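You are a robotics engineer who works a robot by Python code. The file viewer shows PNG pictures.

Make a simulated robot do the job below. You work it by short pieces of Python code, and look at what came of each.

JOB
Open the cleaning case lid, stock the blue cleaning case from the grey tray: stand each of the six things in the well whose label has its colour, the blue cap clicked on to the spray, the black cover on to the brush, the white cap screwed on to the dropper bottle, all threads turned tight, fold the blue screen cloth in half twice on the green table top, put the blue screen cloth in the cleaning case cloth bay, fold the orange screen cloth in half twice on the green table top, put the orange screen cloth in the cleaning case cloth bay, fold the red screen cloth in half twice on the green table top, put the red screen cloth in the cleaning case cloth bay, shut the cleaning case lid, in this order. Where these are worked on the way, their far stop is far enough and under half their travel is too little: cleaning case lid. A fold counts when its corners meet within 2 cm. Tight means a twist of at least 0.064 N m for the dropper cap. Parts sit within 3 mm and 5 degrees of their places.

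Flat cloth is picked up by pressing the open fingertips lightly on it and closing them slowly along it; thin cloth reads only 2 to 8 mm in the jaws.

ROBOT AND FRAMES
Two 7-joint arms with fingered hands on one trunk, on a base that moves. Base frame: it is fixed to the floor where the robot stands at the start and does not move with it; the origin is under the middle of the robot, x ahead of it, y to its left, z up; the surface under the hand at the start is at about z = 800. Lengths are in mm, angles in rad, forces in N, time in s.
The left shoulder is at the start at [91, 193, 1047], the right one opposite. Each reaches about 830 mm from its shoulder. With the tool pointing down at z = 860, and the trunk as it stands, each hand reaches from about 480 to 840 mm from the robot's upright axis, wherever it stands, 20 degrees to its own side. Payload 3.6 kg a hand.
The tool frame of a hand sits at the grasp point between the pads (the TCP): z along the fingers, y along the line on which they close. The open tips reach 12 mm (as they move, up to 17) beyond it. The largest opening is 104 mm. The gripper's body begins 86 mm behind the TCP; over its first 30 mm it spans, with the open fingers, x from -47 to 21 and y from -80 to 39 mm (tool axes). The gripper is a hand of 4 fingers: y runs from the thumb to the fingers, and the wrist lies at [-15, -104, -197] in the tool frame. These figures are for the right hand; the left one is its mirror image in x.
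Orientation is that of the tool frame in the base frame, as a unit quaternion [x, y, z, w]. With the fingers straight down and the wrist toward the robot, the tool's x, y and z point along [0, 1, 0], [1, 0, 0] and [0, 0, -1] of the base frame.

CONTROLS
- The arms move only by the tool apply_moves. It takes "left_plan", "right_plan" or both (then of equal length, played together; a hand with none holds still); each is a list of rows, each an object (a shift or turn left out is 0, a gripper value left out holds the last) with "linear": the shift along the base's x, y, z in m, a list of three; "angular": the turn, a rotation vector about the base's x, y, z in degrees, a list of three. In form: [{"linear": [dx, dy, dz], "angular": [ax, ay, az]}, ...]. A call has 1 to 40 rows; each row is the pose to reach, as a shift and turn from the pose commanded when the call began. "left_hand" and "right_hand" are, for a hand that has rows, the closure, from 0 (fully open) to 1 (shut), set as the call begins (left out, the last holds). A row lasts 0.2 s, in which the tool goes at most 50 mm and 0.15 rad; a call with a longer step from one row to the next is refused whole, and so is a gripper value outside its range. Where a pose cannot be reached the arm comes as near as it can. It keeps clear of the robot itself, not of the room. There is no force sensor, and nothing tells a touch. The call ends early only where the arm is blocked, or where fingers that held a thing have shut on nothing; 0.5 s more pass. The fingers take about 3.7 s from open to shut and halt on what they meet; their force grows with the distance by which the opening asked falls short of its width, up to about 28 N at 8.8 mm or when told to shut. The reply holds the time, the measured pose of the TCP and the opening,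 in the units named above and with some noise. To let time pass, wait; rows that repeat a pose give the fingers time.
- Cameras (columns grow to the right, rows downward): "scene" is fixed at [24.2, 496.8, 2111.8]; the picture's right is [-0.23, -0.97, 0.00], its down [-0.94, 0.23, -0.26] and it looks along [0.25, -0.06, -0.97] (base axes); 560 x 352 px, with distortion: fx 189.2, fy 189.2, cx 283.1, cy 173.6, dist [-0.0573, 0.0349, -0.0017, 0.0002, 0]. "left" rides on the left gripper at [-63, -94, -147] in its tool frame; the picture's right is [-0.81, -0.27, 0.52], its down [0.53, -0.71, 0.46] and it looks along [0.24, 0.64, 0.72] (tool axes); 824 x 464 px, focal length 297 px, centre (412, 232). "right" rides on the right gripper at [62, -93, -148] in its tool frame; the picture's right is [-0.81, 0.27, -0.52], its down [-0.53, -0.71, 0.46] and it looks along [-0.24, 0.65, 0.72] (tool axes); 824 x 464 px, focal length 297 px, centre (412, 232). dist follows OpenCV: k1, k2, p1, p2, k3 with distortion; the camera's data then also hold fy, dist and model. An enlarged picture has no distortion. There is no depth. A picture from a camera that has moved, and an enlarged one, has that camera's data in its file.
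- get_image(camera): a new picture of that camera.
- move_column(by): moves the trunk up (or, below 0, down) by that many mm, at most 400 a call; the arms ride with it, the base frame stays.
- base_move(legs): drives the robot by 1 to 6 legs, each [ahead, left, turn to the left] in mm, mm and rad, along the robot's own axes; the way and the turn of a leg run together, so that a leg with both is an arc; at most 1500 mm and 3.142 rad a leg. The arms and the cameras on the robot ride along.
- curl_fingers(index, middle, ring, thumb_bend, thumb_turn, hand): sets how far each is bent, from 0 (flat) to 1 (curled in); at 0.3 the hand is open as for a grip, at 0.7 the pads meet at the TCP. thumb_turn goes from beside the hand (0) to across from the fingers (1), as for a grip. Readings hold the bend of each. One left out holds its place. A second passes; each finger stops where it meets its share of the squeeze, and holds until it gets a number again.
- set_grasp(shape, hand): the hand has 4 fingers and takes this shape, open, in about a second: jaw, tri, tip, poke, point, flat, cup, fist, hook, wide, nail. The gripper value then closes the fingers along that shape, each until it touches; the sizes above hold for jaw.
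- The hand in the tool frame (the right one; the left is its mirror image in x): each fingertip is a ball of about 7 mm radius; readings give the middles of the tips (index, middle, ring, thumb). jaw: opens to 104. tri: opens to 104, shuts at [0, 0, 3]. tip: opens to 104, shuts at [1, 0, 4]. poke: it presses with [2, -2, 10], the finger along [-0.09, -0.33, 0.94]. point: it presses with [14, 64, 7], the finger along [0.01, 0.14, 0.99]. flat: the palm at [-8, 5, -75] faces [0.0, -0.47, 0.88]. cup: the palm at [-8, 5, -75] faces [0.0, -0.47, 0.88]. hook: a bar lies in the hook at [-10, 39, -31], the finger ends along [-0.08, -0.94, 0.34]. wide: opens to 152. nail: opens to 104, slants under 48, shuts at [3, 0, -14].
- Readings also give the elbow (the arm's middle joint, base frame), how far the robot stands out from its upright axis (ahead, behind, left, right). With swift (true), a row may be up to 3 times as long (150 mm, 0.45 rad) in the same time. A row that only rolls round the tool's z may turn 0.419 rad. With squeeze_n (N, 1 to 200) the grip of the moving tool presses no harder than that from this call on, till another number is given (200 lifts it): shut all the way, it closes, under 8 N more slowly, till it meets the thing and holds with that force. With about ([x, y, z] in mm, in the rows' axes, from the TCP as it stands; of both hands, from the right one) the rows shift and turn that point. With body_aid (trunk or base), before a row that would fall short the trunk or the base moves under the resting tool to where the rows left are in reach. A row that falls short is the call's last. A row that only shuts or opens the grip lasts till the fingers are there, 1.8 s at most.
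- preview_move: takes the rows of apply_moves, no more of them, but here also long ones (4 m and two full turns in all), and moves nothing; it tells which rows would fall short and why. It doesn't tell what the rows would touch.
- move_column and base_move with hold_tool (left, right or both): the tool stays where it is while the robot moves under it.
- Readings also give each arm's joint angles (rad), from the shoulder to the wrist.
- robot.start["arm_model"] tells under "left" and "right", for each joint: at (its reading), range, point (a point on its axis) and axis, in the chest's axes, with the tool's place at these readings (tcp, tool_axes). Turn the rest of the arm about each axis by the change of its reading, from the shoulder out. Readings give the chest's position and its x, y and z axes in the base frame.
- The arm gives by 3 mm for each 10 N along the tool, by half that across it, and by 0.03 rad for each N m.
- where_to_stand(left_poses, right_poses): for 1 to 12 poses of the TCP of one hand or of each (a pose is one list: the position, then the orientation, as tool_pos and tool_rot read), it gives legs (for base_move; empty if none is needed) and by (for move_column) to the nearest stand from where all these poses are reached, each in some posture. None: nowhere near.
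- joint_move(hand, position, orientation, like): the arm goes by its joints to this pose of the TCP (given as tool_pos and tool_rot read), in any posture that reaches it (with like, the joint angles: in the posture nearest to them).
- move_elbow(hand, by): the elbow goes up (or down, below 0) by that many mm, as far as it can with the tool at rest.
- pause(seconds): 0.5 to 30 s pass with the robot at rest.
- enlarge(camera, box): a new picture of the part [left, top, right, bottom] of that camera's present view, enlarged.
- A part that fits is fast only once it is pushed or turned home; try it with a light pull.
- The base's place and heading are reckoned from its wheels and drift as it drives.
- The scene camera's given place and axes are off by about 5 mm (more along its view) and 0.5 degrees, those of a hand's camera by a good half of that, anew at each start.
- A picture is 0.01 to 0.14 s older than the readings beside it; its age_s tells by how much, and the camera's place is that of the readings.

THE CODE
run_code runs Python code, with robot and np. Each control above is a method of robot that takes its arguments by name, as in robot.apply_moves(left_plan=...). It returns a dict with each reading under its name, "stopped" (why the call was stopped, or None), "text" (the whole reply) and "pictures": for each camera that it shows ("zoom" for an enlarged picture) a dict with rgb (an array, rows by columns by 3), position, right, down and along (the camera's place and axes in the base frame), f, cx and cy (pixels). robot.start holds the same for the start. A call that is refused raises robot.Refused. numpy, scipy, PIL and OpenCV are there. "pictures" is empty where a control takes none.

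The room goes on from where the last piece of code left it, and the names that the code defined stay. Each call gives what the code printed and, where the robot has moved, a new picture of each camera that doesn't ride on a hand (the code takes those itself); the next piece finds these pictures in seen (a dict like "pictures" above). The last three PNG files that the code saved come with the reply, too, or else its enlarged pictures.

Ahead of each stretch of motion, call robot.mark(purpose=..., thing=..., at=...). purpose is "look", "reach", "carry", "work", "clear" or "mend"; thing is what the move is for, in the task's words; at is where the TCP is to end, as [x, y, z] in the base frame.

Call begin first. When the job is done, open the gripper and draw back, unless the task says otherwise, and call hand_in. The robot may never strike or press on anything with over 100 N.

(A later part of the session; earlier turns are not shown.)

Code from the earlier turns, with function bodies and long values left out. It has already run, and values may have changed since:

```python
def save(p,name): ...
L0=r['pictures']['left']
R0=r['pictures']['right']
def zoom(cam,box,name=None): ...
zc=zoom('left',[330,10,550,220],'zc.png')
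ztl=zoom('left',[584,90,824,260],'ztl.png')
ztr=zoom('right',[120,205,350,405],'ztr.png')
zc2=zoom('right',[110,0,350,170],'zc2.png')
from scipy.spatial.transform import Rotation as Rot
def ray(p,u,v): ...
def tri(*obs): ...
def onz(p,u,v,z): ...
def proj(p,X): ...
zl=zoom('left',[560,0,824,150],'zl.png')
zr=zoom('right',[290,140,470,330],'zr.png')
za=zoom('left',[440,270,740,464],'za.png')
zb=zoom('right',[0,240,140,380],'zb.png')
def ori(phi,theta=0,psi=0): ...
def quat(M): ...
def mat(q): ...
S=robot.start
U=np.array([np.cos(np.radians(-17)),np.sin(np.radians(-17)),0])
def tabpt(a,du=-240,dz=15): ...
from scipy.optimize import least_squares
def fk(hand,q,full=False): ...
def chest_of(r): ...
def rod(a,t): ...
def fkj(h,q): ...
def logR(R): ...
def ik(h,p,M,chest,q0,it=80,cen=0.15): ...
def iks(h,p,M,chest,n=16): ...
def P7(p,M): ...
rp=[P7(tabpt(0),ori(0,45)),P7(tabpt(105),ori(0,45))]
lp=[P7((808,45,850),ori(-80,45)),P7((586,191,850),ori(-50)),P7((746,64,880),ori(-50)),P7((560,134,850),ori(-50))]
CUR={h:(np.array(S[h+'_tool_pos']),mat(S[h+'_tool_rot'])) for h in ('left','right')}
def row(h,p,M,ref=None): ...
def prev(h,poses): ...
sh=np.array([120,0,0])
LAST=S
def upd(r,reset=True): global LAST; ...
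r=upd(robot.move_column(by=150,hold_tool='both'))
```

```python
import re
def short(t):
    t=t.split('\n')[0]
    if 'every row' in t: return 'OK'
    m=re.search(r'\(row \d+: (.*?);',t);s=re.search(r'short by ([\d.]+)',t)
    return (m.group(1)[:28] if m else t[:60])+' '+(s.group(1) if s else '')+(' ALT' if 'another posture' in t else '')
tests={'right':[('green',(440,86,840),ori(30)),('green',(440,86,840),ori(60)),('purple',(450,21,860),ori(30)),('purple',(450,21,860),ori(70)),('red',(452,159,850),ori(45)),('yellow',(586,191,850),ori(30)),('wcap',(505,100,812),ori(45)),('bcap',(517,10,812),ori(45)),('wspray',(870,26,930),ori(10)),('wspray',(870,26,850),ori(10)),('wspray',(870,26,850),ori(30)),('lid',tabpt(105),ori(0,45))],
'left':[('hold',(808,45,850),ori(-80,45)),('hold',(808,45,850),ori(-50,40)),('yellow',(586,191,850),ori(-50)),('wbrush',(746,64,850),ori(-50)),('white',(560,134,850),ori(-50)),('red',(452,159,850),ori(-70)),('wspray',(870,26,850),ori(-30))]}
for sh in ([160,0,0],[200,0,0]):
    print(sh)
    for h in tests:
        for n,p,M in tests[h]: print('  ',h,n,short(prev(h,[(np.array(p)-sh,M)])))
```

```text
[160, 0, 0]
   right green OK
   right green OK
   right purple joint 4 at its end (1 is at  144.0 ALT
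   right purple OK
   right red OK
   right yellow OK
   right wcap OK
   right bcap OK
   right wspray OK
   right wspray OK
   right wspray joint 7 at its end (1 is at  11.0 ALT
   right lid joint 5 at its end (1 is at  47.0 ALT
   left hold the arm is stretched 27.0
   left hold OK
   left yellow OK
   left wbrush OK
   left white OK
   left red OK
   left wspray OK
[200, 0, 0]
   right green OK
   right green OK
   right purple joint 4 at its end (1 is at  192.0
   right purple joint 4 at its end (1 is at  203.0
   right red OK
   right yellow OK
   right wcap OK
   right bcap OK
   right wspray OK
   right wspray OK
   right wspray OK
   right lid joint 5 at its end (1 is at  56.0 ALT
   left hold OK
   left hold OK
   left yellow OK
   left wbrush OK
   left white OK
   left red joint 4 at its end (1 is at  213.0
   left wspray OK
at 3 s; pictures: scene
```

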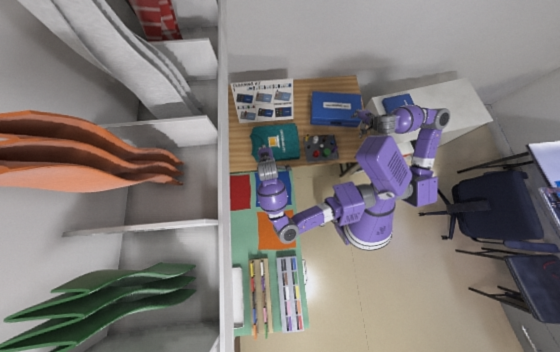

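```python
def pic(cam,name=None):
    r=robot.get_image(camera=cam);p=r['pictures'][cam]
    if cam!='scene': p['tool']=(np.array(LAST[cam+'_tool_pos']),mat(LAST[cam+'_tool_rot']))
    if name: save(p,name)
    return p
def brief(r,hs=('left','right')):
    print('t',r['time_s'],'stopped',r['stopped'])
    for h in hs:
        print(h,r[h+'_tool_pos'],r[h+'_tool_rot'],'open',r[h+'_opening'],'q',r[h+'_joint angles'],'elbow',r[h+'_elbow'])
r=upd(robot.base_move(legs=[[165,0,0]]));brief(r);print(r['robot x, y, heading'],r['chest position'],r['chest axes'])
L1=pic('left','L1.png');R1=pic('right','R1.png')
zs5=zoom('scene',[295,80,375,170],'zs5.png')
```

```text
t 4.2 stopped None
left [506.6, 499.4, 1233.1] [0.705, 0.709, -0.001, -0.001] open 103.7 q [1.569, 1.868, -0.44, 1.735, 1.838, -1.573, 0.035] elbow [172.0, 494.0, 1251.0]
right [593.4, 13.1, 1226.7] [0.706, 0.708, -0.001, -0.001] open 103.7 q [2.552, 0.382, -1.325, 1.925, -1.606, 1.798, -1.616] elbow [491.0, -282.0, 1349.0]
[169.9, 0.1, 0.003] [219.9, -0.0, 1201.1] [[0.8968, 0.0038, -0.4424], [-0.0042, 1.0, 0.0], [0.4424, 0.0019, 0.8968]]
at 4 s; pictures: scene, L1.png, R1.png, zs5.png
```

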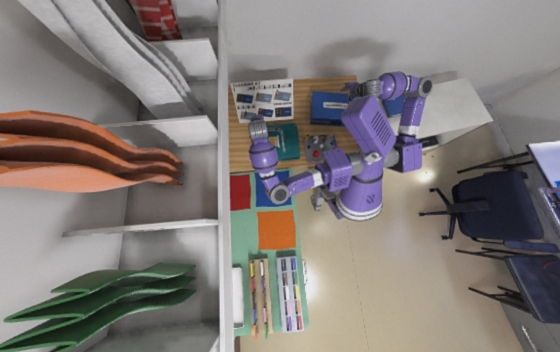

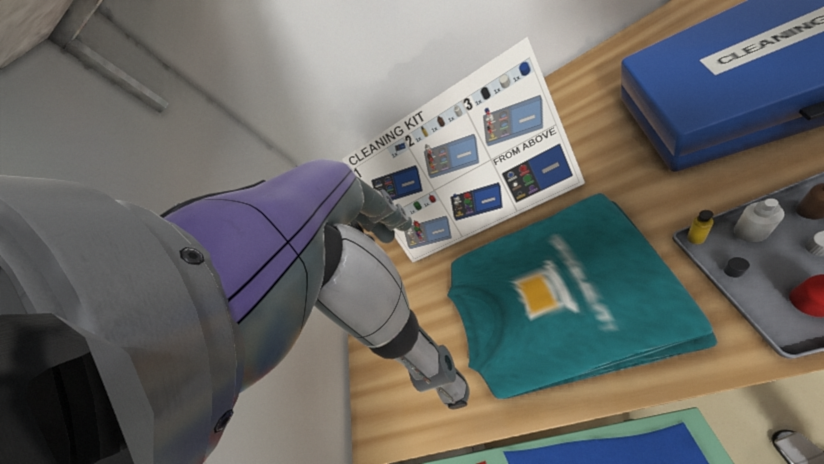

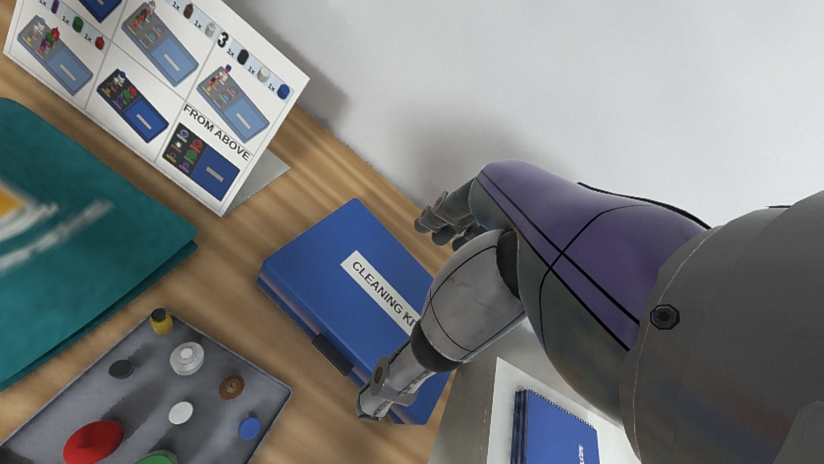

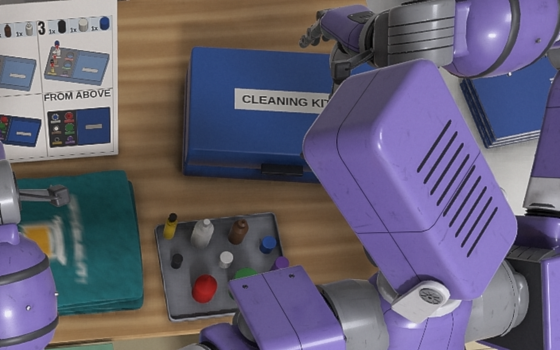

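```python
def zoom(cam,box,name=None):
    r=robot.enlarge(camera=cam,box=[int(round(v)) for v in box]); z=r['pictures']['zoom']
    if cam!='scene': z['tool']=(np.array(LAST[cam+'_tool_pos']),mat(LAST[cam+'_tool_rot']))
    z['cam']=cam
    if name: save(z,name)
    return z
def zat(cam,X,k=4,name=None,base=None):
    b=base or pic(cam);u,v=proj(b,X);w=824/k/2;h=464/k/2
    u=np.clip(u,w,824-w);v=np.clip(v,h,464-h)
    return zoom(cam,[u-w,v-h,u+w,v+h],name)
a1=zoom('right',[240,235,460,385],'a1.png')
a2=zoom('right',[50,300,310,464],'a2.png')
a3=zoom('left',[610,0,824,260],'a3.png')
```

```text
at 4 s; pictures: a1.png, a2.png, a3.png
```

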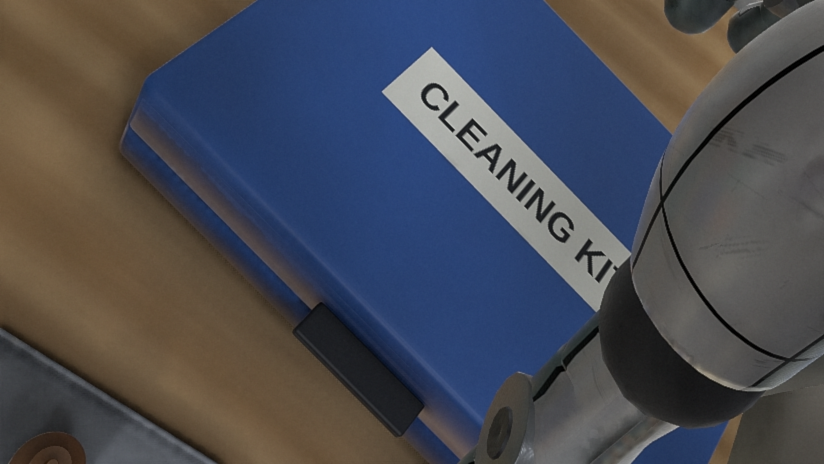

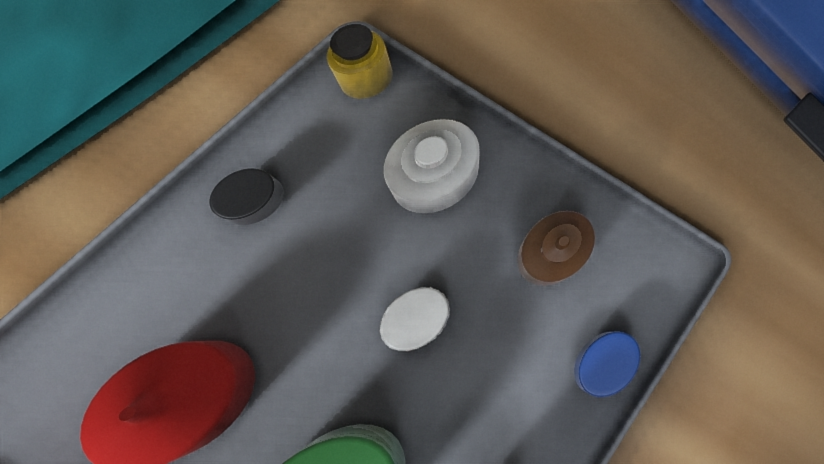

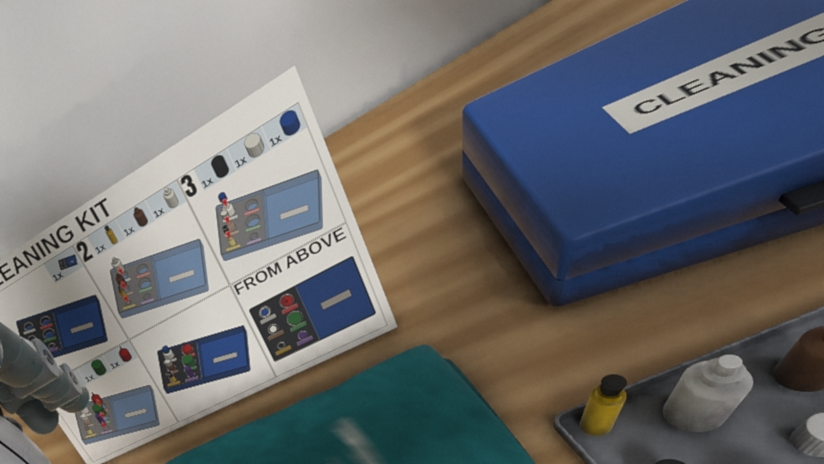

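```python
np.set_printoptions(precision=1)
print([onz(a1,*a,853) for a in [(322,302),(293,331),(400,436),(425,405)]])
print('label',tri((a1,383,92),(a3,629,133)),tri((a1,432,47),(a3,603,107)))
print('tabBL',tri((a1,322,302),(a3,781,196)),'tabFL',tri((a1,293,331),(a3,797,209)))
print('yellow',tri((a2,351,41),(a3,614,380)),'white',tri((a2,431,151),(a3,731,361)))
robot.mark(purpose='reach',thing='cleaning case lid',at=[640,-45,850])
r=upd(robot.curl_fingers(hand='right',thumb_bend=0.8,index=0.15,middle=0.15,ring=0.15),False)
print(r['right_bend'],r['right_fingertips'])
b1=zoom('right',[300,150,600,400],'b1.png')
```

```text
[array([658.8, -13.2, 853. ]), array([639. ,  -6.5, 853. ]), array([616.2, -83.6, 853. ]), array([635.5, -90. , 853. ])]
label (array([771.5,  17.9, 888.5]), array([2.8, 2.8])) (array([814.5,   4.8, 888.9]), array([2., 2.]))
tabBL (array([662.3, -12.6, 852.6]), array([3.3, 3.3])) tabFL (array([642.8,  -5. , 856.4]), array([4.7, 4.7]))
yellow (array([582.4, 190.2, 880.2]), array([3.5, 3.5])) white (array([556.3, 133.3, 881.3]), array([3.3, 3.3]))
[0.16, 0.15, 0.15, 0.9, 0.83] [[7.9, 76.6, -6.1], [-11.0, 85.7, -3.4], [-29.5, 80.4, -9.3], [8.6, 10.2, -5.0]]
at 5 s; pictures: scene, b1.png
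```

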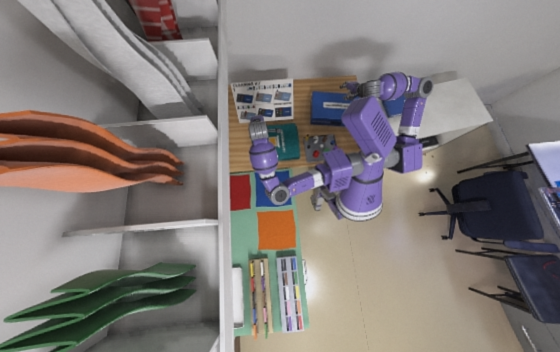

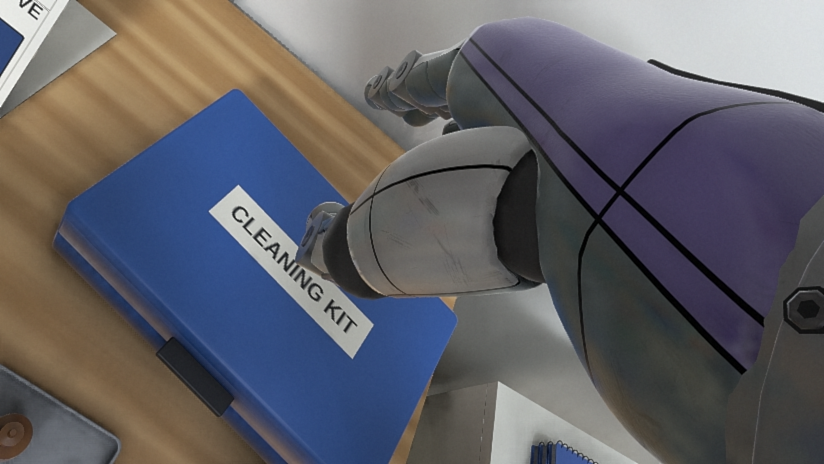

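```python
np.set_printoptions(precision=2)
ch=chest_of(LAST)
for m,q,el in iks('right',(590,-85,960),ori(15,42),ch,30)[::2]: print(round(m,2),q,el.round())
H=np.array([649,-52,833.])+230*U
q=np.array([1.2,0.5,-0.8,2.2,0.8,-0.5,0.3])
for p,M in [((590,-85,960),ori(15,42)),((640,-65,850),ori(15,42))]+[(tabpt(a)+[10,-15,10],ori(15-a/5,42-a/10)) for a in (20,40,60,80,105)]:
    q,e,mg,P=ik('right',p,M,ch,q);print(np.array(p).round(),q,round(e,1),P[3].round())
print(prev('left',[((582,200,1010),ori(-50))]))
```

```text
[590 -85 960] [ 0.11  0.24 -0.29  2.51 -0.1  -0.71  0.22] 15.5 [ 159. -259.  896.]
[640 -65 850] [ 0.19  0.23 -0.36  2.13 -0.3  -0.46  0.41] 0.0 [ 181. -254.  890.]
[668. -70. 939.] [ 0.46  0.32 -0.47  2.31 -0.27 -0.92  0.52] 0.0 [ 262. -279.  893.]
[ 712.  -83. 1009.] [ 0.78  0.34 -0.49  2.29 -0.14 -1.23  0.55] 0.0 [ 355. -284.  918.]
[ 777. -103. 1058.] [ 1.09  0.37 -0.51  2.1   0.   -1.34  0.61] 0.0 [ 430. -293.  969.]
[ 853. -126. 1082.] [ 1.34  0.4  -0.59  1.77  0.1  -1.27  0.66] 0.0 [ 477. -297. 1024.]
[ 952. -157. 1071.] [ 1.58  0.32 -0.7   1.21  0.14 -1.02  0.69] 0.0 [ 517. -271. 1081.]
every row is in reach
left fingertips at the last pose, as now bent (base frame): [[610.0, 152.0, 1008.0], [624.0, 162.0, 1007.0], [638.0, 172.0, 1011.0], [540.0, 245.0, 1009.0]]
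at 5 s; pictures: scene
```

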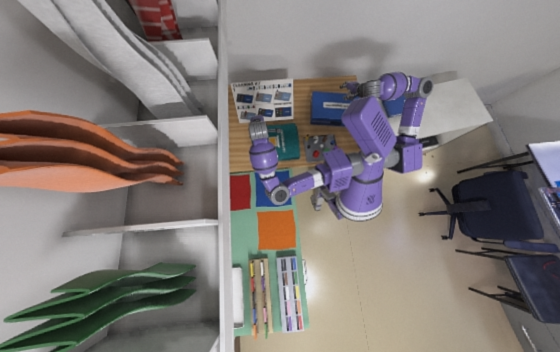

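```python
def fkw(h,q,ch):
    x,R,J,P=fkj(h,q);return ch[0]+ch[1]@x,ch[1]@R,ch[0]+P@ch[1].T
pre=np.array([618,-75,930.]);Mpre=ori(15,40)
for q2 in (0.4,0.7,1.0):
    q,e,mg,P=ik('right',pre,Mpre,ch,[0.4,q2,-0.4,2.3,0.3,-0.6,0.0],cen=0.0);print(q,round(e,1),P[3].round())
    if q2==0.7: qpre=q
q0=np.array(LAST['right_joint angles'])
for s in np.linspace(0,1,11):
    x,R,P=fkw('right',q0+s*(qpre-q0),ch);print(round(s,1),x.round(),R[:,2],'wrist',P[5].round(),'elbow',P[3].round())
```

```text
[ 0.17  0.13 -0.27  2.43 -0.04 -0.79  0.08] 0.0 [ 176. -226.  886.]
[ 0.2   0.2  -0.31  2.43 -0.09 -0.79  0.19] 0.0 [ 183. -246.  888.]
[ 0.22  0.28 -0.36  2.43 -0.16 -0.8   0.32] 0.0 [ 192. -270.  892.]
0.0 [ 589.   13. 1228.] [ 0. -0. -1.] wrist [ 484.   -2. 1425.] elbow [ 491. -282. 1349.]
0.1 [ 529.   89. 1180.] [-0.36  0.31 -0.88] wrist [ 503.   -3. 1382.] elbow [ 521. -277. 1288.]
0.2 [ 460.  143. 1184.] [-0.68  0.54 -0.5 ] wrist [ 516.   -8. 1339.] elbow [ 536. -272. 1222.]
0.3 [ 416.  167. 1230.] [-0.78  0.62  0.03] wrist [ 525.  -17. 1296.] elbow [ 536. -268. 1153.]
0.4 [ 418.  162. 1291.] [-0.59  0.58  0.56] wrist [ 529.  -29. 1254.] elbow [ 520. -264. 1086.]
0.5 [ 467.  133. 1333.] [-0.16  0.45  0.88] wrist [ 528.  -43. 1211.] elbow [ 489. -261. 1023.]
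0.6 [ 544.   90. 1332.] [0.36 0.29 0.89] wrist [ 522.  -61. 1167.] elbow [ 445. -257.  969.]
0.7 [ 620.   40. 1277.] [0.79 0.16 0.59] wrist [ 508.  -80. 1124.] elbow [ 389. -254.  927.]
0.8 [ 668.   -7. 1176.] [0.99 0.08 0.11] wrist [ 488. -100. 1083.] elbow [ 324. -251.  898.]
0.9 [ 669.  -46. 1052.] [ 0.92  0.09 -0.39] wrist [ 459. -122. 1046.] elbow [ 254. -249.  885.]
1.0 [618. -75. 930.] [ 0.62  0.17 -0.77] wrist [ 422. -143. 1014.] elbow [ 183. -246.  888.]
at 5 s; pictures: none, as the robot has not moved
```

```python
for phi,th in [(15,40),(30,40),(45,35),(30,25),(0,35)]:
    ps=[((612,-70,930),ori(phi,th)),((605,-62,845),ori(phi,th)),((640,-65,845),ori(phi,th))]+[(tabpt(a)+[10,-15,10],ori(phi*(1-a/105),th-a/10)) for a in (20,40,60,80,105)]
    t=prev('right',ps);print(phi,th,t.split('\n')[0][:230])
```

```text
15 40 right hand would fall short: row 1, 2, 3, 4, 5, 6 (row 1: joint 4 at its end (1 is at the shoulder); short by 155.0 mm and 0.367 rad; another posture of the arm reaches the last pose; with body_aid the robot looks for a place from
30 40 right hand would fall short: row 1, 2, 3, 4, 5, 6 (row 1: joint 4 at its end (1 is at the shoulder); short by 164.0 mm and 0.454 rad; another posture of the arm reaches the last pose; with body_aid the robot looks for a place from
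45 35 right hand would fall short: row 1, 2 (row 1: joint 4 at its end (1 is at the shoulder); short by 149.0 mm and 0.471 rad; another posture of the arm reaches the last pose; with body_aid the robot looks for a place from which the r
30 25 right hand would fall short: row 1 (row 1: joint 4 at its end (1 is at the shoulder); short by 110.0 mm and 0.244 rad; another posture of the arm reaches the last pose; with body_aid the robot looks for a place from which the rows
0 35 right hand would fall short: row 1, 2, 3, 4 (row 1: joint 4 at its end (1 is at the shoulder); short by 120.0 mm and 0.244 rad; another posture of the arm reaches the last pose; with body_aid the robot looks for a place from which
at 5 s; pictures: scene
```

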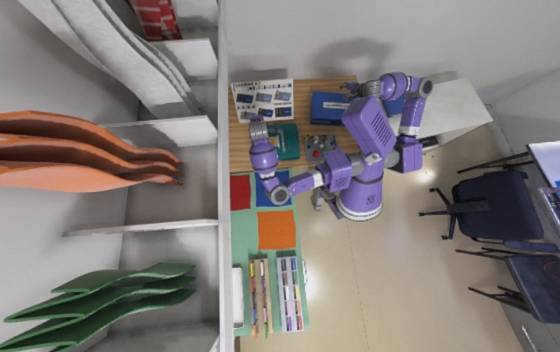

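```python
for phi,th in [(15,40),(25,38),(35,35)]:
    ps=[((640,-50,1000),ori(phi,10)),((615,-65,900),ori(phi,30)),((605,-62,845),ori(phi,th)),((640,-65,845),ori(phi,th))]+[(tabpt(a)+[10,-15,10],ori(phi*(1-a/105),th-a/10)) for a in (20,40,60,80,105)]
    t=prev('right',ps);print(phi,th,t.split('\n')[0][:230])
def simpath(h,ps,q,ch,n=6,show=True,start=None):
    p0,M0=start or CUR[h];out=[]
    for p,M in ps:
        rv=Rot.from_matrix(M@M0.T).as_rotvec()
        for s in np.linspace(0,1,n+1)[1:]:
            q,e,mg,P=ik(h,p0+s*(np.array(p)-p0),Rot.from_rotvec(rv*s).as_matrix()@M0,ch,q,it=25,cen=0.05)
        p0,M0=np.array(p,float),M
        if show: print(np.array(p).round(),q,round(e,1),'elbow',P[3].round())
    return q
phi,th=20,40
ps=[((640,-50,1000),ori(phi,10)),((615,-65,900),ori(phi,30)),((605,-62,845),ori(phi,th)),((640,-65,845),ori(phi,th))]+[(tabpt(a)+[10,-15,10],ori(phi*(1-a/105),th-a/10)) for a in (20,40,60,80,105)]
simpath('right',ps,LAST['right_joint angles'],ch)
```

```text
15 40 right hand would fall short: row 2, 3, 4, 5, 6, 7 (row 2: joint 5 at its end (1 is at the shoulder); short by 57.0 mm and 0.192 rad; another posture of the arm reaches the last pose; with body_aid the robot looks for a place from 
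25 38 right hand would fall short: row 2, 3, 4, 5, 6, 7 (row 2: joint 5 at its end (1 is at the shoulder); short by 52.0 mm and 0.175 rad; another posture of the arm reaches the last pose; with body_aid the robot looks for a place from 
35 35 every row is in reach
[ 640  -50 1000] [ 2.06  0.8  -1.67  2.32 -2.4   1.23 -1.8 ] 0.0 elbow [ 473. -396. 1198.]
[615 -65 900] [ 0.33  0.36 -0.28  2.37 -2.86  0.96 -3.  ] 22.4 elbow [ 226. -294.  896.]
[605 -62 845] [ 0.17  0.44 -0.31  2.18 -2.86  0.42 -3.  ] 33.7 elbow [ 180. -318.  910.]
[640 -65 845] [ 0.27  0.42 -0.33  2.1  -2.86  0.44 -3.  ] 28.1 elbow [ 210. -311.  903.]
[668. -70. 939.] [ 0.45  0.31 -0.24  2.29 -2.86  0.88 -3.  ] 26.5 elbow [ 262. -282.  893.]
[ 712.  -83. 1009.] [ 0.52  0.23 -0.1   2.3  -2.86  1.25 -3.  ] 107.5 elbow [ 285. -260.  891.]
[ 777. -103. 1058.] [ 1.86  0.86 -1.47  2.08 -2.86  1.12 -1.78] 0.0 elbow [ 459. -408. 1158.]
[ 853. -126. 1082.] [ 1.99  0.75 -1.52  1.75 -2.69  0.98 -1.87] 0.0 elbow [ 482. -384. 1185.]
[ 952. -157. 1071.] [ 2.08  0.53 -1.68  1.19 -2.5   0.73 -1.98] 0.0 elbow [ 519. -324. 1205.]
at 5 s; pictures: scene
```

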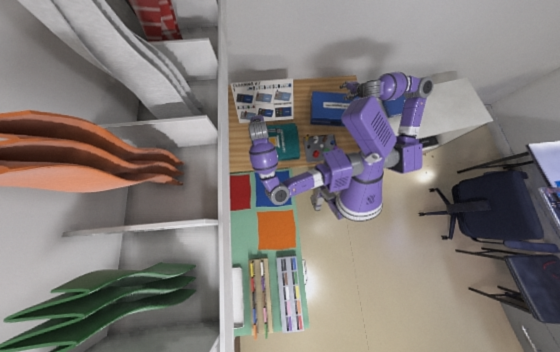

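```python
from scipy.interpolate import PchipInterpolator, CubicSpline
from scipy.spatial.transform import Slerp
def dense(start,ps,blend=0.0,N=400):
    P=np.array([start[0]]+[np.array(p,float) for p,M in ps]);Rs=Rot.from_matrix(np.array([start[1]]+[M for p,M in ps]))
    seg=np.array([max(np.linalg.norm(P[i+1]-P[i]),300*(Rs[i+1]*Rs[i].inv()).magnitude(),1e-3) for i in range(len(ps))])
    s=np.r_[0,np.cumsum(seg)];t=np.linspace(0,s[-1],N)
    X=np.stack([np.interp(t,s,P[:,k]) for k in range(3)],1)
    if blend>0 and len(ps)>1:
        k=int(min(N//3,blend/s[-1]*N))
        if k>0:
            Xp=np.r_[2*X[0]-X[k:0:-1],X,2*X[-1]-X[-2:-k-2:-1]]
            X=np.stack([np.convolve(Xp[:,j],np.ones(2*k+1)/(2*k+1),'valid') for j in range(3)],1)
    return X,Slerp(s,Rs)(np.clip(t,0,s[-1])),s[-1]
def prof(n,v0=0.45,v1=0.3):
    w=np.ones(n)
    if n>=3: w[0]=v0;w[-1]=v1
    if n>=6: w[1]=(1+v0)/2+0.1;w[-2]=(1+v1)/2
    return np.cumsum(w)/w.sum(),w
def plan(paths,step=42,blend=25,n=None):
    D={h:dense(CUR[h],ps,blend) for h,ps in paths.items()}
    L=max(d[2] for d in D.values())
    if n is None:
        n=1
        while L/prof(n)[1].sum()>step: n+=1
    f=prof(n)[0];out={}
    for h,(X,Rs,_) in D.items():
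        g=np.linspace(0,1,len(X));sl=Slerp(g,Rs);f=np.clip(f,0,1)
        out[h]=[(np.array([np.interp(s,g,X[:,k]) for k in range(3)]),sl(s).as_matrix()) for s in f]
    return out
def rows_of(pl): return {h+'_plan':[row(h,p,M) for p,M in v] for h,v in pl.items()}
def play(pl,check=True,**kw):
    rw=rows_of(pl)
    if check:
        t=robot.preview_move(**rw)['text']
        if 'fall short' in t: print('NOT RUN:',t[:700]);raise RuntimeError('preview')
    r=robot.apply_moves(**rw,**kw);upd(r,False)
    for h,v in pl.items():
        p,M=v[-1];pm=np.array(r[h+'_tool_pos']);Mm=mat(r[h+'_tool_rot'])
        print(h,'at',pm,'err',pm-p,'ang',np.degrees(Rot.from_matrix(Mm@M.T).as_rotvec()),'open',r[h+'_opening'],'t',r['time_s'])
        CUR[h]=(pm,Mm) if r['stopped'] else (np.array(p,float),M)
    if r['stopped']: print('STOPPED',r['stopped'],r['text'][:400])
    return r
def go(left=None,right=None,step=42,blend=25,n=None,check=True,hold=0,**kw):
    pl=plan({h:v for h,v in (('left',left),('right',right)) if v},step,blend,n)
    for h in pl: pl[h]+= [pl[h][-1]]*hold
    return play(pl,check,**kw)
print([p['position'] for p in (R1,a1,a2,b1)])
robot.mark(purpose='reach',thing='cleaning case lid',at=[610,-66,900])
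r=go(right=[((640,-50,1000),ori(30,10)),((610,-66,905),ori(35,30))],left=[((582,215,1010),ori(-55))],blend=40)
brief(r)
L2=pic('left','L2.png');R2=pic('right','R2.png')
```

```text
[array([ 501.3,   74.4, 1374.4]), array([ 501.3,   74.4, 1374.4]), array([ 501.3,   74.4, 1374.4]), array([ 496. ,   74.4, 1375.7])]
left at [ 577.   215.1 1011.1] err [-5.   0.1  1.1] ang [-0.14  0.07 -0.09] open 103.7 t 9.1
right at [605.6 -66.2 906.1] err [-4.4 -0.2  1.1] ang [0.2  0.05 0.17] open 55.1 t 9.1
t 9.1 stopped None
left [577.0, 215.1, 1011.1] [0.954, 0.3, -0.001, 0.001] open 103.7 q [1.461, 1.375, -0.895, 2.222, 1.667, -1.089, -0.173] elbow [312.0, 495.0, 1163.0]
right [605.6, -66.2, 906.1] [0.445, 0.857, 0.231, 0.118] open 55.1 q [0.518, 0.784, -0.548, 2.37, -2.841, 0.754, -2.695] elbow [275.0, -402.0, 962.0]
at 9 s; pictures: scene, L2.png, R2.png
```

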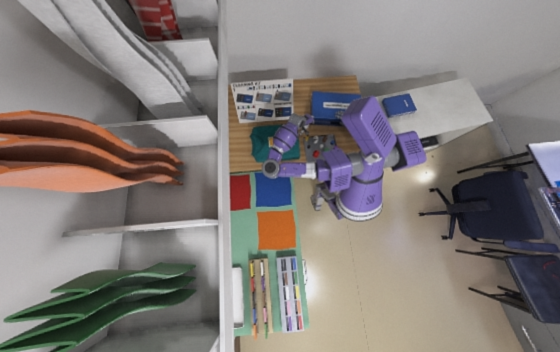

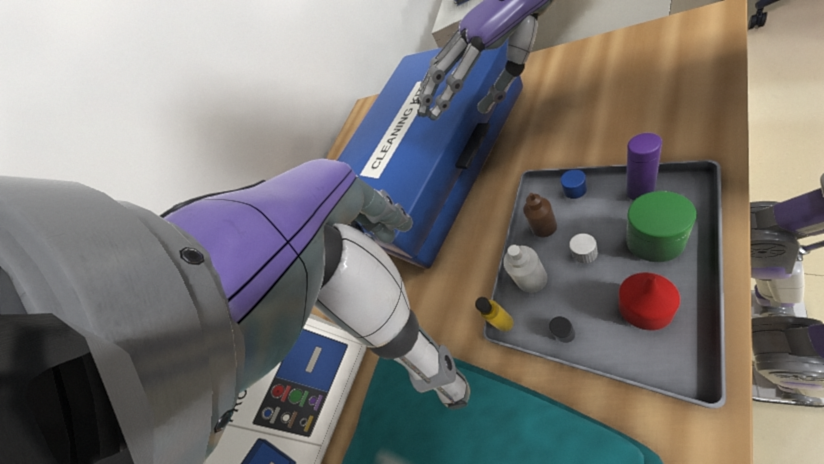

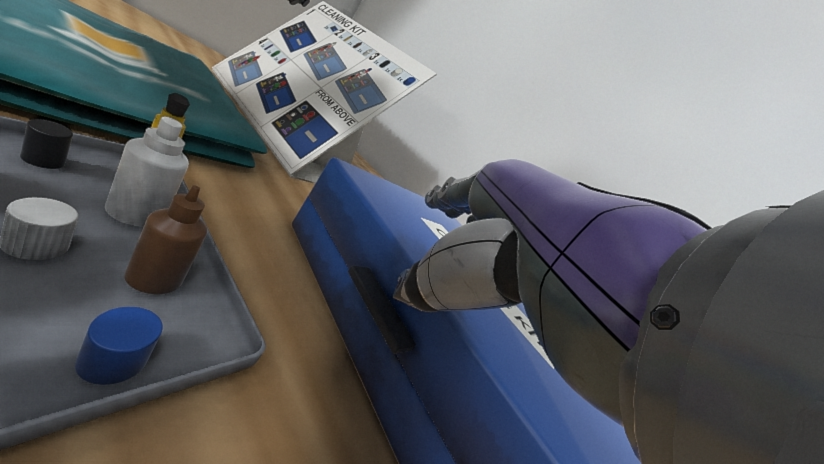

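```python
upd(LAST)
c1=zoom('left',[380,0,600,180],'c1.png')
c2=zoom('right',[280,200,500,380],'c2.png')
c3=zoom('left',[460,120,740,350],'c3.png')
c4=zoom('right',[0,80,280,400],'c4.png')
def tips(h,r=None):
    r=r or LAST;return np.array(r[h+'_tool_pos'])+np.array(r[h+'_fingertips'])@mat(r[h+'_tool_rot']).T
print(tips('right'),proj(c1,tips('right')),proj(c2,tips('right')))
```

```text
[[652.57 -23.5  950.8 ]
 [671.26 -33.58 951.95]
 [675.75 -53.05 954.34]
 [608.17 -60.75 912.03]] [[264.59 284.38]
 [235.06 277.56]
 [234.02 248.18]
 [394.15 265.27]] [[529.47 -15.87]
 [577.5    7.28]
 [633.24  41.97]
 [470.53 188.16]]
at 9 s; pictures: c2.png, c3.png, c4.png
```

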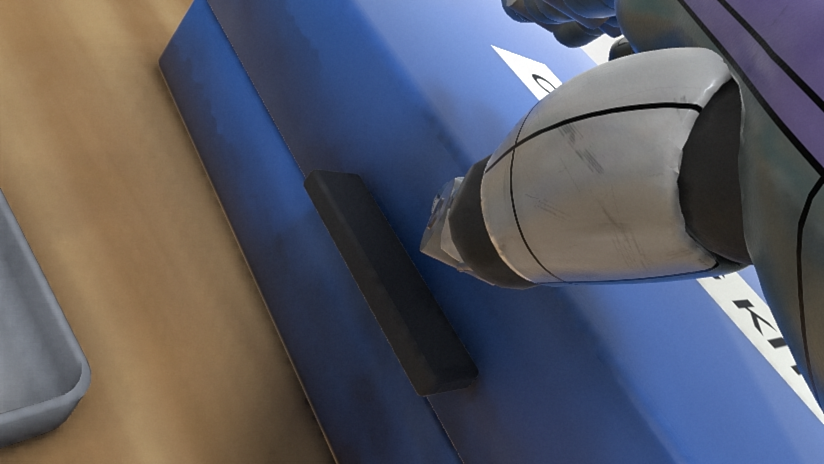

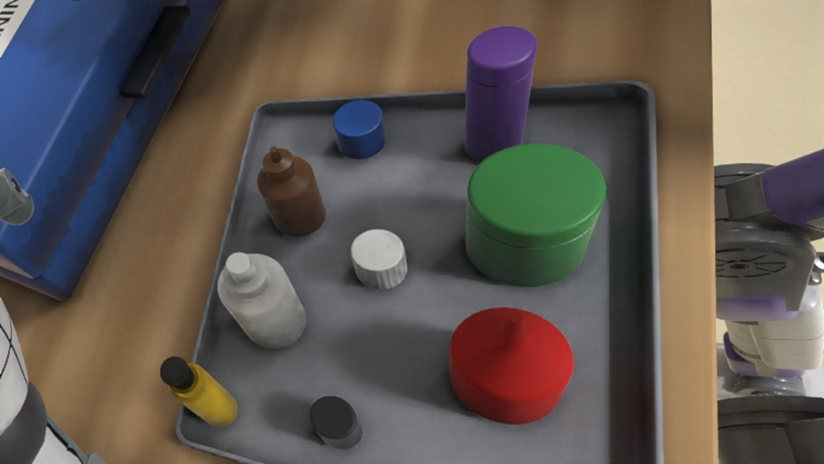

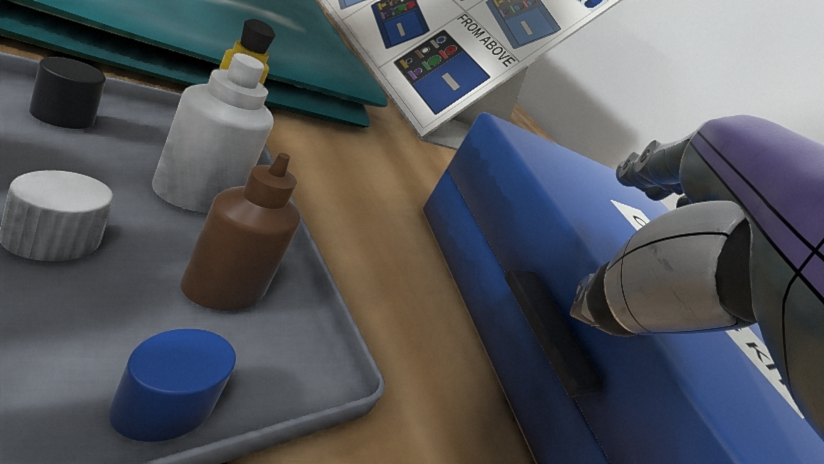

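View /workdir/runs/start0/c1.png

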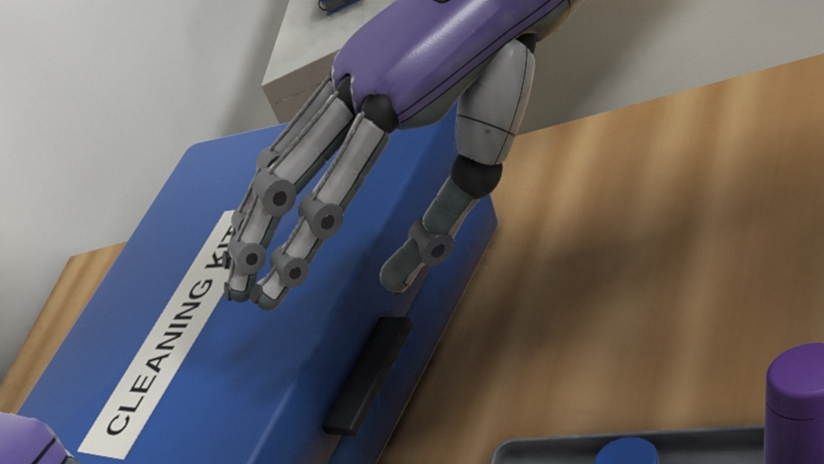

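```python
for z,c in ((ztl,'left'),(zl,'left'),(za,'left'),(zc,'left'),(L0,'left'),(ztr,'right'),(zr,'right'),(zc2,'right'),(zb,'right'),(R0,'right')):
    z['tool']=(np.array(S[c+'_tool_pos']),mat(S[c+'_tool_rot']));z['cam']=c;z['stand']='s0'
for z in (a1,a2,a3): z['stand']='s1a'
for z in (c1,c2,c3,c4): z['stand']='s1'
OBS={
'yellow':[(ztl,257,164),(ztr,432,38),(a2,351,41),(a3,614,380),(c3,175,370),(c4,259,29)],
'white':[(ztl,377,128),(ztr,484,104),(a2,431,151),(a3,731,361),(c3,238,263),(c4,248,61)],
'brown':[(ztl,511,72),(a2,563,241),(c3,273,150),(c4,283,156)],
'bcap':[(ztl,641,104),(ztr,587,259),(a2,610,363),(c3,358,117),(c4,181,361)],
'wcap':[(ztl,499,205),(ztr,470,215),(a2,414,319),(c3,378,250),(c4,61,190)],
'black':[(ztl,326,269),(ztr,364,133),(a2,240,194),(c3,332,416),(c4,72,70)],
'purple':[(ztl,785,103),(ztr,544,323),(c3,502,47)],
'green':[(ztl,651,219),(ztr,437,298),(c3,538,190)],
'labFL':[(zl,230,139),(zr,397,150),(a1,383,92),(a3,629,133),(c1,126,458),(c2,491,44)],
'labBL':[(zl,202,106),(zr,425,128),(a1,432,47),(a3,603,107),(c1,79,453)],
'cardBR':[(zc,628,292),(zc2,531,450),(a3,397,327),(c4,420,136)],
'cardTR':[(zc,507,14),(zc2,746,124),(a3,295,66)],
}
def cor(p,cal,st=None):
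    d=cal[p['cam']];B=np.array([p['right'],p['down'],p['along']]).T
    pos=p['position']+B@d[:3];B=B@Rot.from_rotvec(d[3:6]/1000).as_matrix()
    if st is not None:
        Rz=Rot.from_rotvec(np.array([0,st[3] if len(st)>3 else 0,st[2]])/1000).as_matrix();c=np.array([170,0,800.])
        pos=c+Rz@(pos-c)+[st[0],st[1],0];B=Rz@B
    q=dict(p);q.update(position=pos,right=B[:,0],down=B[:,1],along=B[:,2]);return q
names=list(OBS);X0=np.array([tri(*OBS[k])[0] for k in names])
def unpack(x): return {'left':x[:6],'right':x[6:12]},{'s0':x[12:16],'s1a':x[16:20],'s1':None},x[20:].reshape(-1,3)
th=tips('right')[3]
def res(x):
    cal,st,X=unpack(x);e=[]
    for k,Xk in zip(names,X):
        for p,u,v in OBS[k]: e+=list((proj(cor(p,cal,st[p['stand']]),Xk)-[u,v])/1.5)
    e+=list((proj(cor(c1,cal),th)-[397,275])/4)
    sg=np.array([2.5,2.5,2.5,5,5,5]*2+[8,8,8,2,8,2,2,10])
    return np.r_[e,x[:20]/sg]
s=least_squares(res,np.r_[np.zeros(20),X0.ravel()]);cal,st,X=unpack(s.x)
print(cal,st,np.sqrt(np.mean(s.fun**2)));print(np.sqrt(np.diag(np.linalg.inv(s.jac.T@s.jac)))[:26])
for k,x in zip(names,X):print(k,x)
CAL=cal
C=lambda p:cor(p,CAL)
for k,(a,b) in {'BL':((323,429),(361,176)),'FL':((352,432),(314,171)),'FR':((409,319),(436,379)),'BR':((379,318),(478,372))}.items(): print(k,tri((C(c1),*a),(C(c2),*b)))
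```

```text
{'left': array([-1.99,  0.24, -4.09,  5.23,  1.78,  3.24]), 'right': array([-0.44, -2.38,  3.25,  2.71,  0.95, -0.73])} {'s0': array([-3.68, -1.  , -1.24, -0.16]), 's1a': array([-0.88, -0.79, -0.76,  0.45]), 's1': None} 0.5138930783570403
[1.33 1.43 1.35 2.94 2.94 2.42 1.38 1.54 1.28 3.35 2.96 2.8  1.25 1.34 2.02 1.74 1.38 1.1  1.51 2.15 0.88 1.04 1.65 0.8  0.99 1.6 ]
yellow [582.67 188.16 881.33]
white [556.66 131.75 884.58]
brown [546.39  61.88 878.69]
bcap [512.08   9.16 828.01]
wcap [501.17  98.5  827.89]
black [519.37 190.13 830.32]
purple [446.52  21.31 884.35]
green [436.64  84.95 860.93]
labFL [765.13  19.53 900.41]
labBL [808.71   5.97 899.39]
cardBR [776.89 241.88 804.08]
cardTR [ 924.94  219.17 1063.47]
BL (array([660.32, -11.33, 863.52]), array([1.15, 1.15]))
FL (array([641.56,  -5.42, 863.29]), array([0.79, 0.79]))
FR (array([619.47, -80.28, 863.93]), array([0.54, 0.54]))
BR (array([637.47, -85.75, 864.19]), array([0.38, 0.38]))
at 9 s; pictures: none, as the robot has not moved
```

```python
def onplane(p,u,v,P0,n):
    o,d=ray(p,u,v);return o+d*((np.array(P0)-o)@n)/(d@n)
CS=lambda p:cor(p,CAL,st[p['stand']])
cz=[onz(CS(zl),32,118,899),onz(CS(zr),416,32,899),onz(CS(zr),258,125,899),onz(C(c1),192,145,899)];print('top corners',cz)
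tb=np.array([648.9,-48.5,863.7]);ang=np.arctan2(-(660.3-637.5),74.4);print(np.degrees(ang))
U=np.array([np.cos(ang),np.sin(ang),0]);W=np.array([-U[1],U[0],0])
for nm,p,uv in [('seam',c2,(428,398)),('seam',c2,(207,2)),('bot',c2,(159,64)),('bot',c2,(332,460)),('topFL',c4,(482,114))]:
    x=onplane(C(p),*uv,tb,U);print(nm,x,(x-tb)@W)
print('tab bottom',onplane(C(c2),304,184,tb-20*U,U),onplane(C(c2),419,396,tb-20*U,U))
print([(np.array([(x-tb)@U,(x-tb)@W])) for x in cz])
print('seam at back left',onplane(CS(zl),38,186,tb+W*185,W), onplane(CS(a3),463,152,tb+W*185,W))
Tp,TR=CUR['right']
for uv in [(397,275),(431,243),(477,176),(271,293),(289,267),(317,214),(378,112)]:
    x=onplane(C(c1),*uv,Tp+TR[:,0]*8,TR[:,0]);print(uv,TR.T@(x-Tp),x)
```

```text
top corners [array([912.89,  59.68, 899.  ]), array([914.19,  58.96, 899.  ]), array([705.38, 123.98, 899.  ]), array([ 811.93, -291.33,  899.  ])]
-17.0377677956256
seam [639.26 -79.96 844.12] -32.90873856644502
seam [698.71 114.05 843.82] 170.01452629305393
bot [700.83 120.96 801.75] 177.2403408584363
bot [642.21 -70.34 799.06] -22.840043156144702
topFL [700.53 119.99 898.51] 176.22294347149236
tab bottom [640.98  -6.09 858.58] [618.23 -80.33 858.04]
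[array([220.7 , 180.78]), array([222.16, 180.47]), array([  3.47, 181.46]), array([ 227.02, -184.41])]
seam at back left [907.75  65.67 846.43] [911.76  64.44 843.19]
(397, 275) [ 8.    8.02 -3.54] [605.23 -56.7  913.21]
(431, 243) [  8.    -8.   -16.68] [588.52 -68.49 916.56]
(477, 176) [  8.   -26.16 -44.5 ] [564.31 -85.61 931.52]
(271, 293) [ 8.   74.2  -6.05] [651.09 -24.53 948.55]
(289, 267) [  8.    65.42 -17.21] [640.32 -32.15 953.8 ]
(317, 214) [  8.    52.76 -39.34] [622.32 -44.88 966.61]
(378, 112) [  8.    27.75 -76.93] [589.26 -68.25 986.6 ]
at 9 s; pictures: none, as the robot has not moved
```

```python
robot.mark(purpose='reach',thing='cleaning case lid tab',at=[640,-55,850])
r=upd(robot.curl_fingers(hand='right',thumb_bend=0.73,index=0.0,middle=0.0,ring=0.0),False)
print(r['right_bend'],r['right_fingertips'])
TH=np.array(r['right_fingertips'][3])
H=tb+225*U;H[2]=844
def thumbpose(X,M): return (np.array(X)-M@TH,M)
M0=ori(35,35,-10)
X1=tb-12*U-8*W;X1[2]=846
Xa=X1-26*U
ps=[thumbpose(Xa+[0,0,25],M0),thumbpose(Xa,M0),thumbpose(X1,M0)]
def arc(a): return thumbpose(tabpt(a,-237,7)-8*W,ori(35-0.25*a,35,-10+0.1*a))
print(prev('right',ps+[arc(a) for a in (0,15,30,45,60,75,90,105)]))
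for p,M in ps: print(p,(p+np.array(r['right_fingertips'])@M.T).round(), 'cam',p+M@[62,-93,-148])
```

```text
[0.04, 0.0, 0.0, 0.79, 0.85] [[11.1, 91.5, -18.3], [-10.3, 106.0, -20.1], [-31.9, 96.6, -23.4], [1.3, -3.6, 2.1]]
right hand would fall short: row 1, 2, 3, 4, 5, 6, 7, 8 (row 1: joint 5, 7 at its end (1 is at the shoulder); short by 24.0 mm and 0.14 rad; another posture of the arm reaches the last pose; with body_aid the robot looks for a place from which the rows are in reach)
right fingertips at the last pose, as now bent (base frame): [[991.0, -122.0, 1142.0], [1005.0, -141.0, 1152.0], [999.0, -165.0, 1150.0], [927.0, -142.0, 1071.0]]
[612.09 -44.83 874.94] [[658.   4. 941.]
 [677.  -8. 953.]
 [679. -31. 954.]
 [610. -45. 871.]] cam [436.5  -61.86 932.17]
[612.09 -44.83 849.94] [[658.   4. 916.]
 [677.  -8. 928.]
 [679. -31. 929.]
 [610. -45. 846.]] cam [436.5  -61.86 907.17]
[636.95 -52.45 849.94] [[683.  -3. 916.]
 [702. -15. 928.]
 [704. -39. 929.]
 [635. -53. 846.]] cam [461.36 -69.48 907.17]
at 10 s; pictures: scene
```

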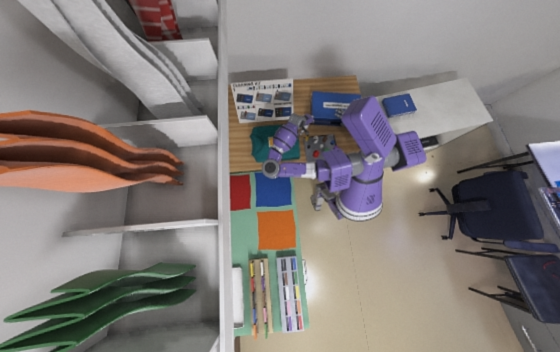

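```python
for phi,th,psi in [(35,35,0),(38,35,0),(42,35,0),(42,35,-5),(46,35,-8),(40,32,0),(35,33,3)]:
    M0=ori(phi,th,psi)
    ps=[thumbpose(Xa+[0,0,25],M0),thumbpose(Xa,M0),thumbpose(X1,M0)]
    def arc(a): return thumbpose(tabpt(a,-237,7)-8*W,ori(phi-0.25*a,th,psi*(1-a/105)))
    p,M=ps[-1]
    print(phi,th,psi,prev('right',ps+[arc(a) for a in (0,15,30,45,60,75,90,105)]).split('\n')[0][:130],(p+np.array(LAST['right_fingertips'])@M.T)[:,2],'palm edge',p+M@[-40,20,-65])
```

```text
35 35 0 every row is in reach [917.26 927.05 924.36 846.  ] palm edge [643.08 -97.45 914.5 ]
38 35 0 every row is in reach [917.26 927.05 924.36 846.  ] palm edge [645.42 -96.97 914.5 ]
42 35 0 every row is in reach [917.26 927.05 924.36 846.  ] palm edge [648.48 -96.14 914.5 ]
42 35 -5 every row is in reach [916.49 927.81 926.65 846.  ] palm edge [643.04 -92.96 917.24]
46 35 -8 every row is in reach [915.98 928.19 927.94 846.  ] palm edge [642.45 -90.44 918.67]
40 32 0 every row is in reach [913.7  922.91 920.72 846.  ] palm edge [649.72 -94.26 915.41]
35 33 3 every row is in reach [915.31 923.78 920.47 846.  ] palm edge [648.04 -98.2  913.24]
at 10 s; pictures: scene
```

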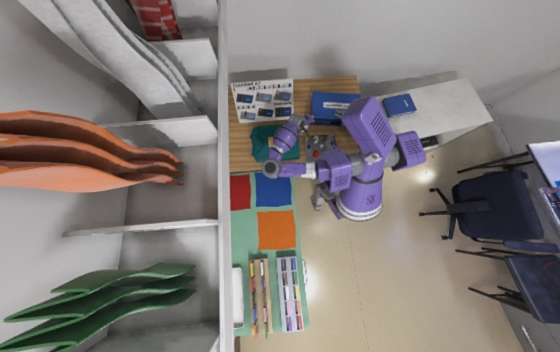

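```python
M0=ori(36,35,0)
X1=tb-12*U-6*W;X1[2]=842;Xa=X1-24*U
r=go(right=[thumbpose(Xa+[0,0,8],M0),thumbpose(Xa+6*U,M0),thumbpose(X1,M0)],step=25,blend=6)
brief(r,['right'])
d1=zat('left',X1+[0,0,20],4,'d1.png');d2=zat('right',X1,3,'d2.png')
```

```text
right at [637.7 -50.5 846.4] err [-0.14  0.25  0.61] ang [-0.08  0.02 -0.17] open 99.1 t 11.8
t 11.8 stopped None
right [637.7, -50.5, 846.4] [0.434, 0.849, 0.267, 0.137] open 99.1 q [0.445, 0.6, -0.527, 2.098, -2.81, 0.485, -2.957] elbow [258.0, -357.0, 927.0]
at 12 s; pictures: scene, d1.png, d2.png
```

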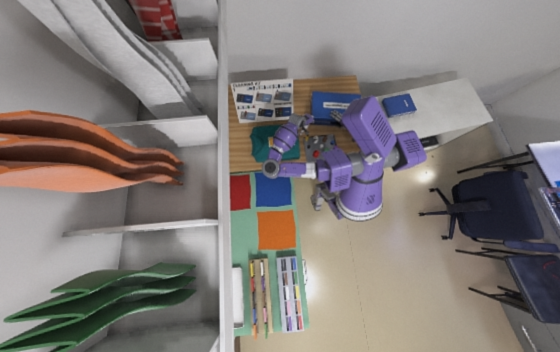

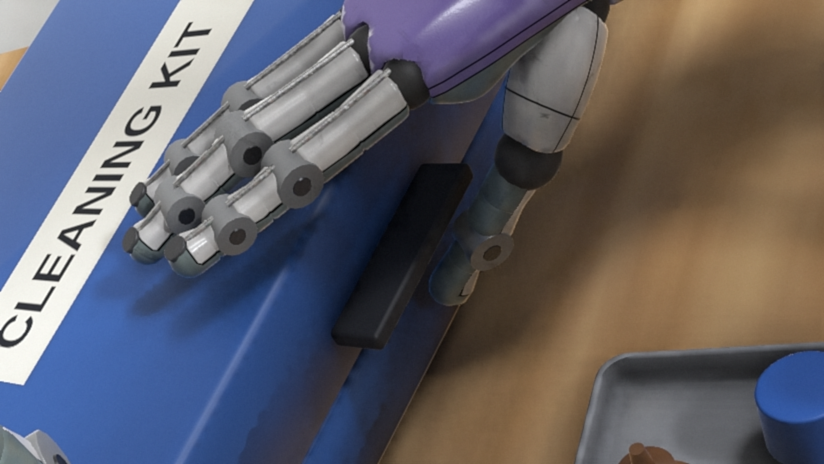

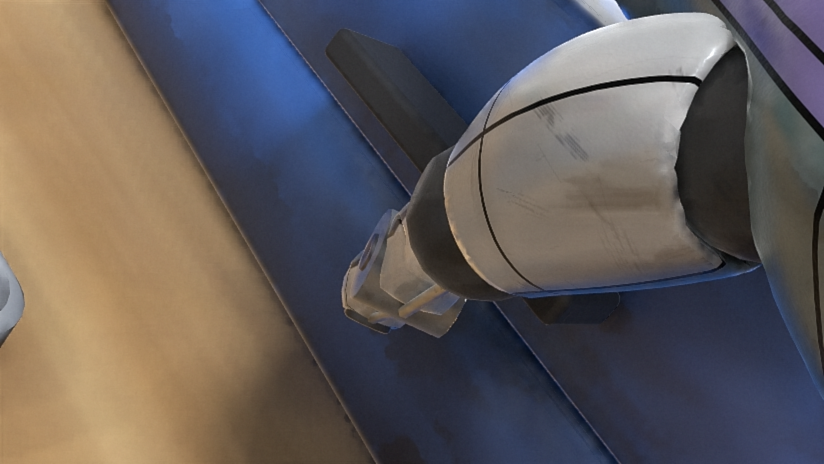

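```python
t3=tips('right')[3]
print(proj(C(d1),tips('right')),proj(C(d2),t3))
for k,(a,b) in {'BL':((332,337),(400,49)),'FL':((383,340),(345,28))}.items():
    x,e=tri((C(d1),*a),(C(d2),*b));print(k,x,e,(x-tb)@U)
print('thumb u',(t3-tb)@U, 'seen', (onz(C(d1),451,284,t3[2])-tb)@U)
for uv in [(423,164),(462,163),(472,168),(383,340)]: x=onz(C(d1),*uv,863.5);print(x,(x-tb)@U)
```

```text
[[186.8  254.08]
 [145.08 240.86]
 [150.34 200.07]
 [450.89 280.7 ]] [390.73 277.69]
BL [660.19 -11.39 863.61] [0.8 0.8] -0.07430186160246162
FL [639.82  -6.34 863.85] [1.33 1.33] -21.037508914139057
thumb u -16.696855085573812 seen -17.441208776175447
[636.98 -87.31 863.5 ] -0.024224636707043095
[621.21 -82.68 863.5 ] -16.457029133278557
[616.93 -78.83 863.5 ] -21.681683902899774
[638.85  -5.13 863.5 ] -22.321643121005483
at 12 s; pictures: none, as the robot has not moved
```

```python
print(LAST['right_bend'],LAST['right_fingertips'],TH,t3,X1)
```

```text
[0.0, 0.0, 0.0, 0.33, 0.86] [[11.6, 98.2, -26.4], [-10.3, 106.0, -20.1], [-31.7, 97.8, -23.3], [3.1, -11.1, 4.0]] [ 1.3 -3.6  2.1] [630.37 -51.98 836.76] [635.67 -50.72 842.  ]
at 12 s; pictures: none, as the robot has not moved
```

```python
Tp,TR=np.array(LAST['right_tool_pos']),mat(LAST['right_tool_rot'])
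for uv in [(451,284),(479,243),(528,163)]:
    for xx in (3,8):
        x=onplane(C(d1),*uv,Tp+TR[:,0]*xx,TR[:,0]);print(uv,TR.T@(x-Tp),x,'u',round((x-tb)@U,1),proj(C(d2),x))
r=robot.preview_move(right_plan=[{'linear':[0,0,0]}]);print(r['text']);print(r.keys())
```

```text
(451, 284) [  3.   -11.56   5.51] [630.83 -51.78 835.25] u -16.3 [386.69 282.09]
(451, 284) [ 8.   -8.22  2.05] [628.51 -47.27 840.  ] u -19.9 [379.47 250.11]
(479, 243) [  3.   -19.16 -10.6 ] [618.29 -60.82 844.11] u -25.7 [417.18 295.29]
(479, 243) [  8.   -15.7  -13.83] [616.16 -56.19 848.74] u -29.1 [409.01 259.9 ]
(528, 163) [  3.   -30.73 -40.33] [596.79 -76.33 861.86] u -41.7 [498.03 313.28]
(528, 163) [  8.   -27.1  -43.12] [594.97 -71.47 866.22] u -44.8 [487.43 269.87]
every row is in reach
right fingertips at the last pose, as now bent (base frame): [[683.0, -3.0, 925.0], [705.0, -14.0, 923.0], [711.0, -37.0, 921.0], [631.0, -52.0, 837.0]]
dict_keys(['stopped', 'text', 'every row is in reach', 'right fingertips at the last pose, as now bent (base frame)', 'pictures'])
at 12 s; pictures: scene
```

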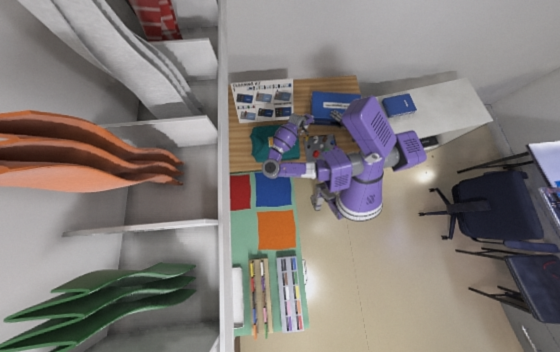

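```python
TH=np.array(LAST['right_fingertips'][3])
def arc(a): return thumbpose(tabpt(a,-236,2+5*min(1,a/40))-6*W,ori(36-0.28*a,35,0))
robot.mark(purpose='work',thing='open the cleaning case lid',at=arc(55)[0].tolist())
X2=tb-11*U-6*W;X2[2]=839
r=go(right=[thumbpose(X2,M0)]+[arc(a) for a in np.arange(1,56,3)],step=24,blend=3)
brief(r,['right']);print(r['right_fingertips'])
L3=pic('left','L3.png');R3=pic('right','R3.png')
```

```text
right at [ 746.   -82.4 1051.6] err [0.22 0.29 0.62] ang [-0.09  0.09 -0.03] open 131.3 t 14.9
t 14.9 stopped None
right [746.0, -82.4, 1051.6] [0.543, 0.784, 0.246, 0.171] open 131.3 q [1.072, 0.562, -0.517, 2.164, -2.772, 1.147, -2.625] elbow [413.0, -346.0, 986.0]
[[11.6, 98.2, -26.4], [-10.3, 106.0, -20.1], [-31.7, 97.8, -23.3], [23.5, -44.7, 1.3]]
at 15 s; pictures: scene, L3.png, R3.png
```

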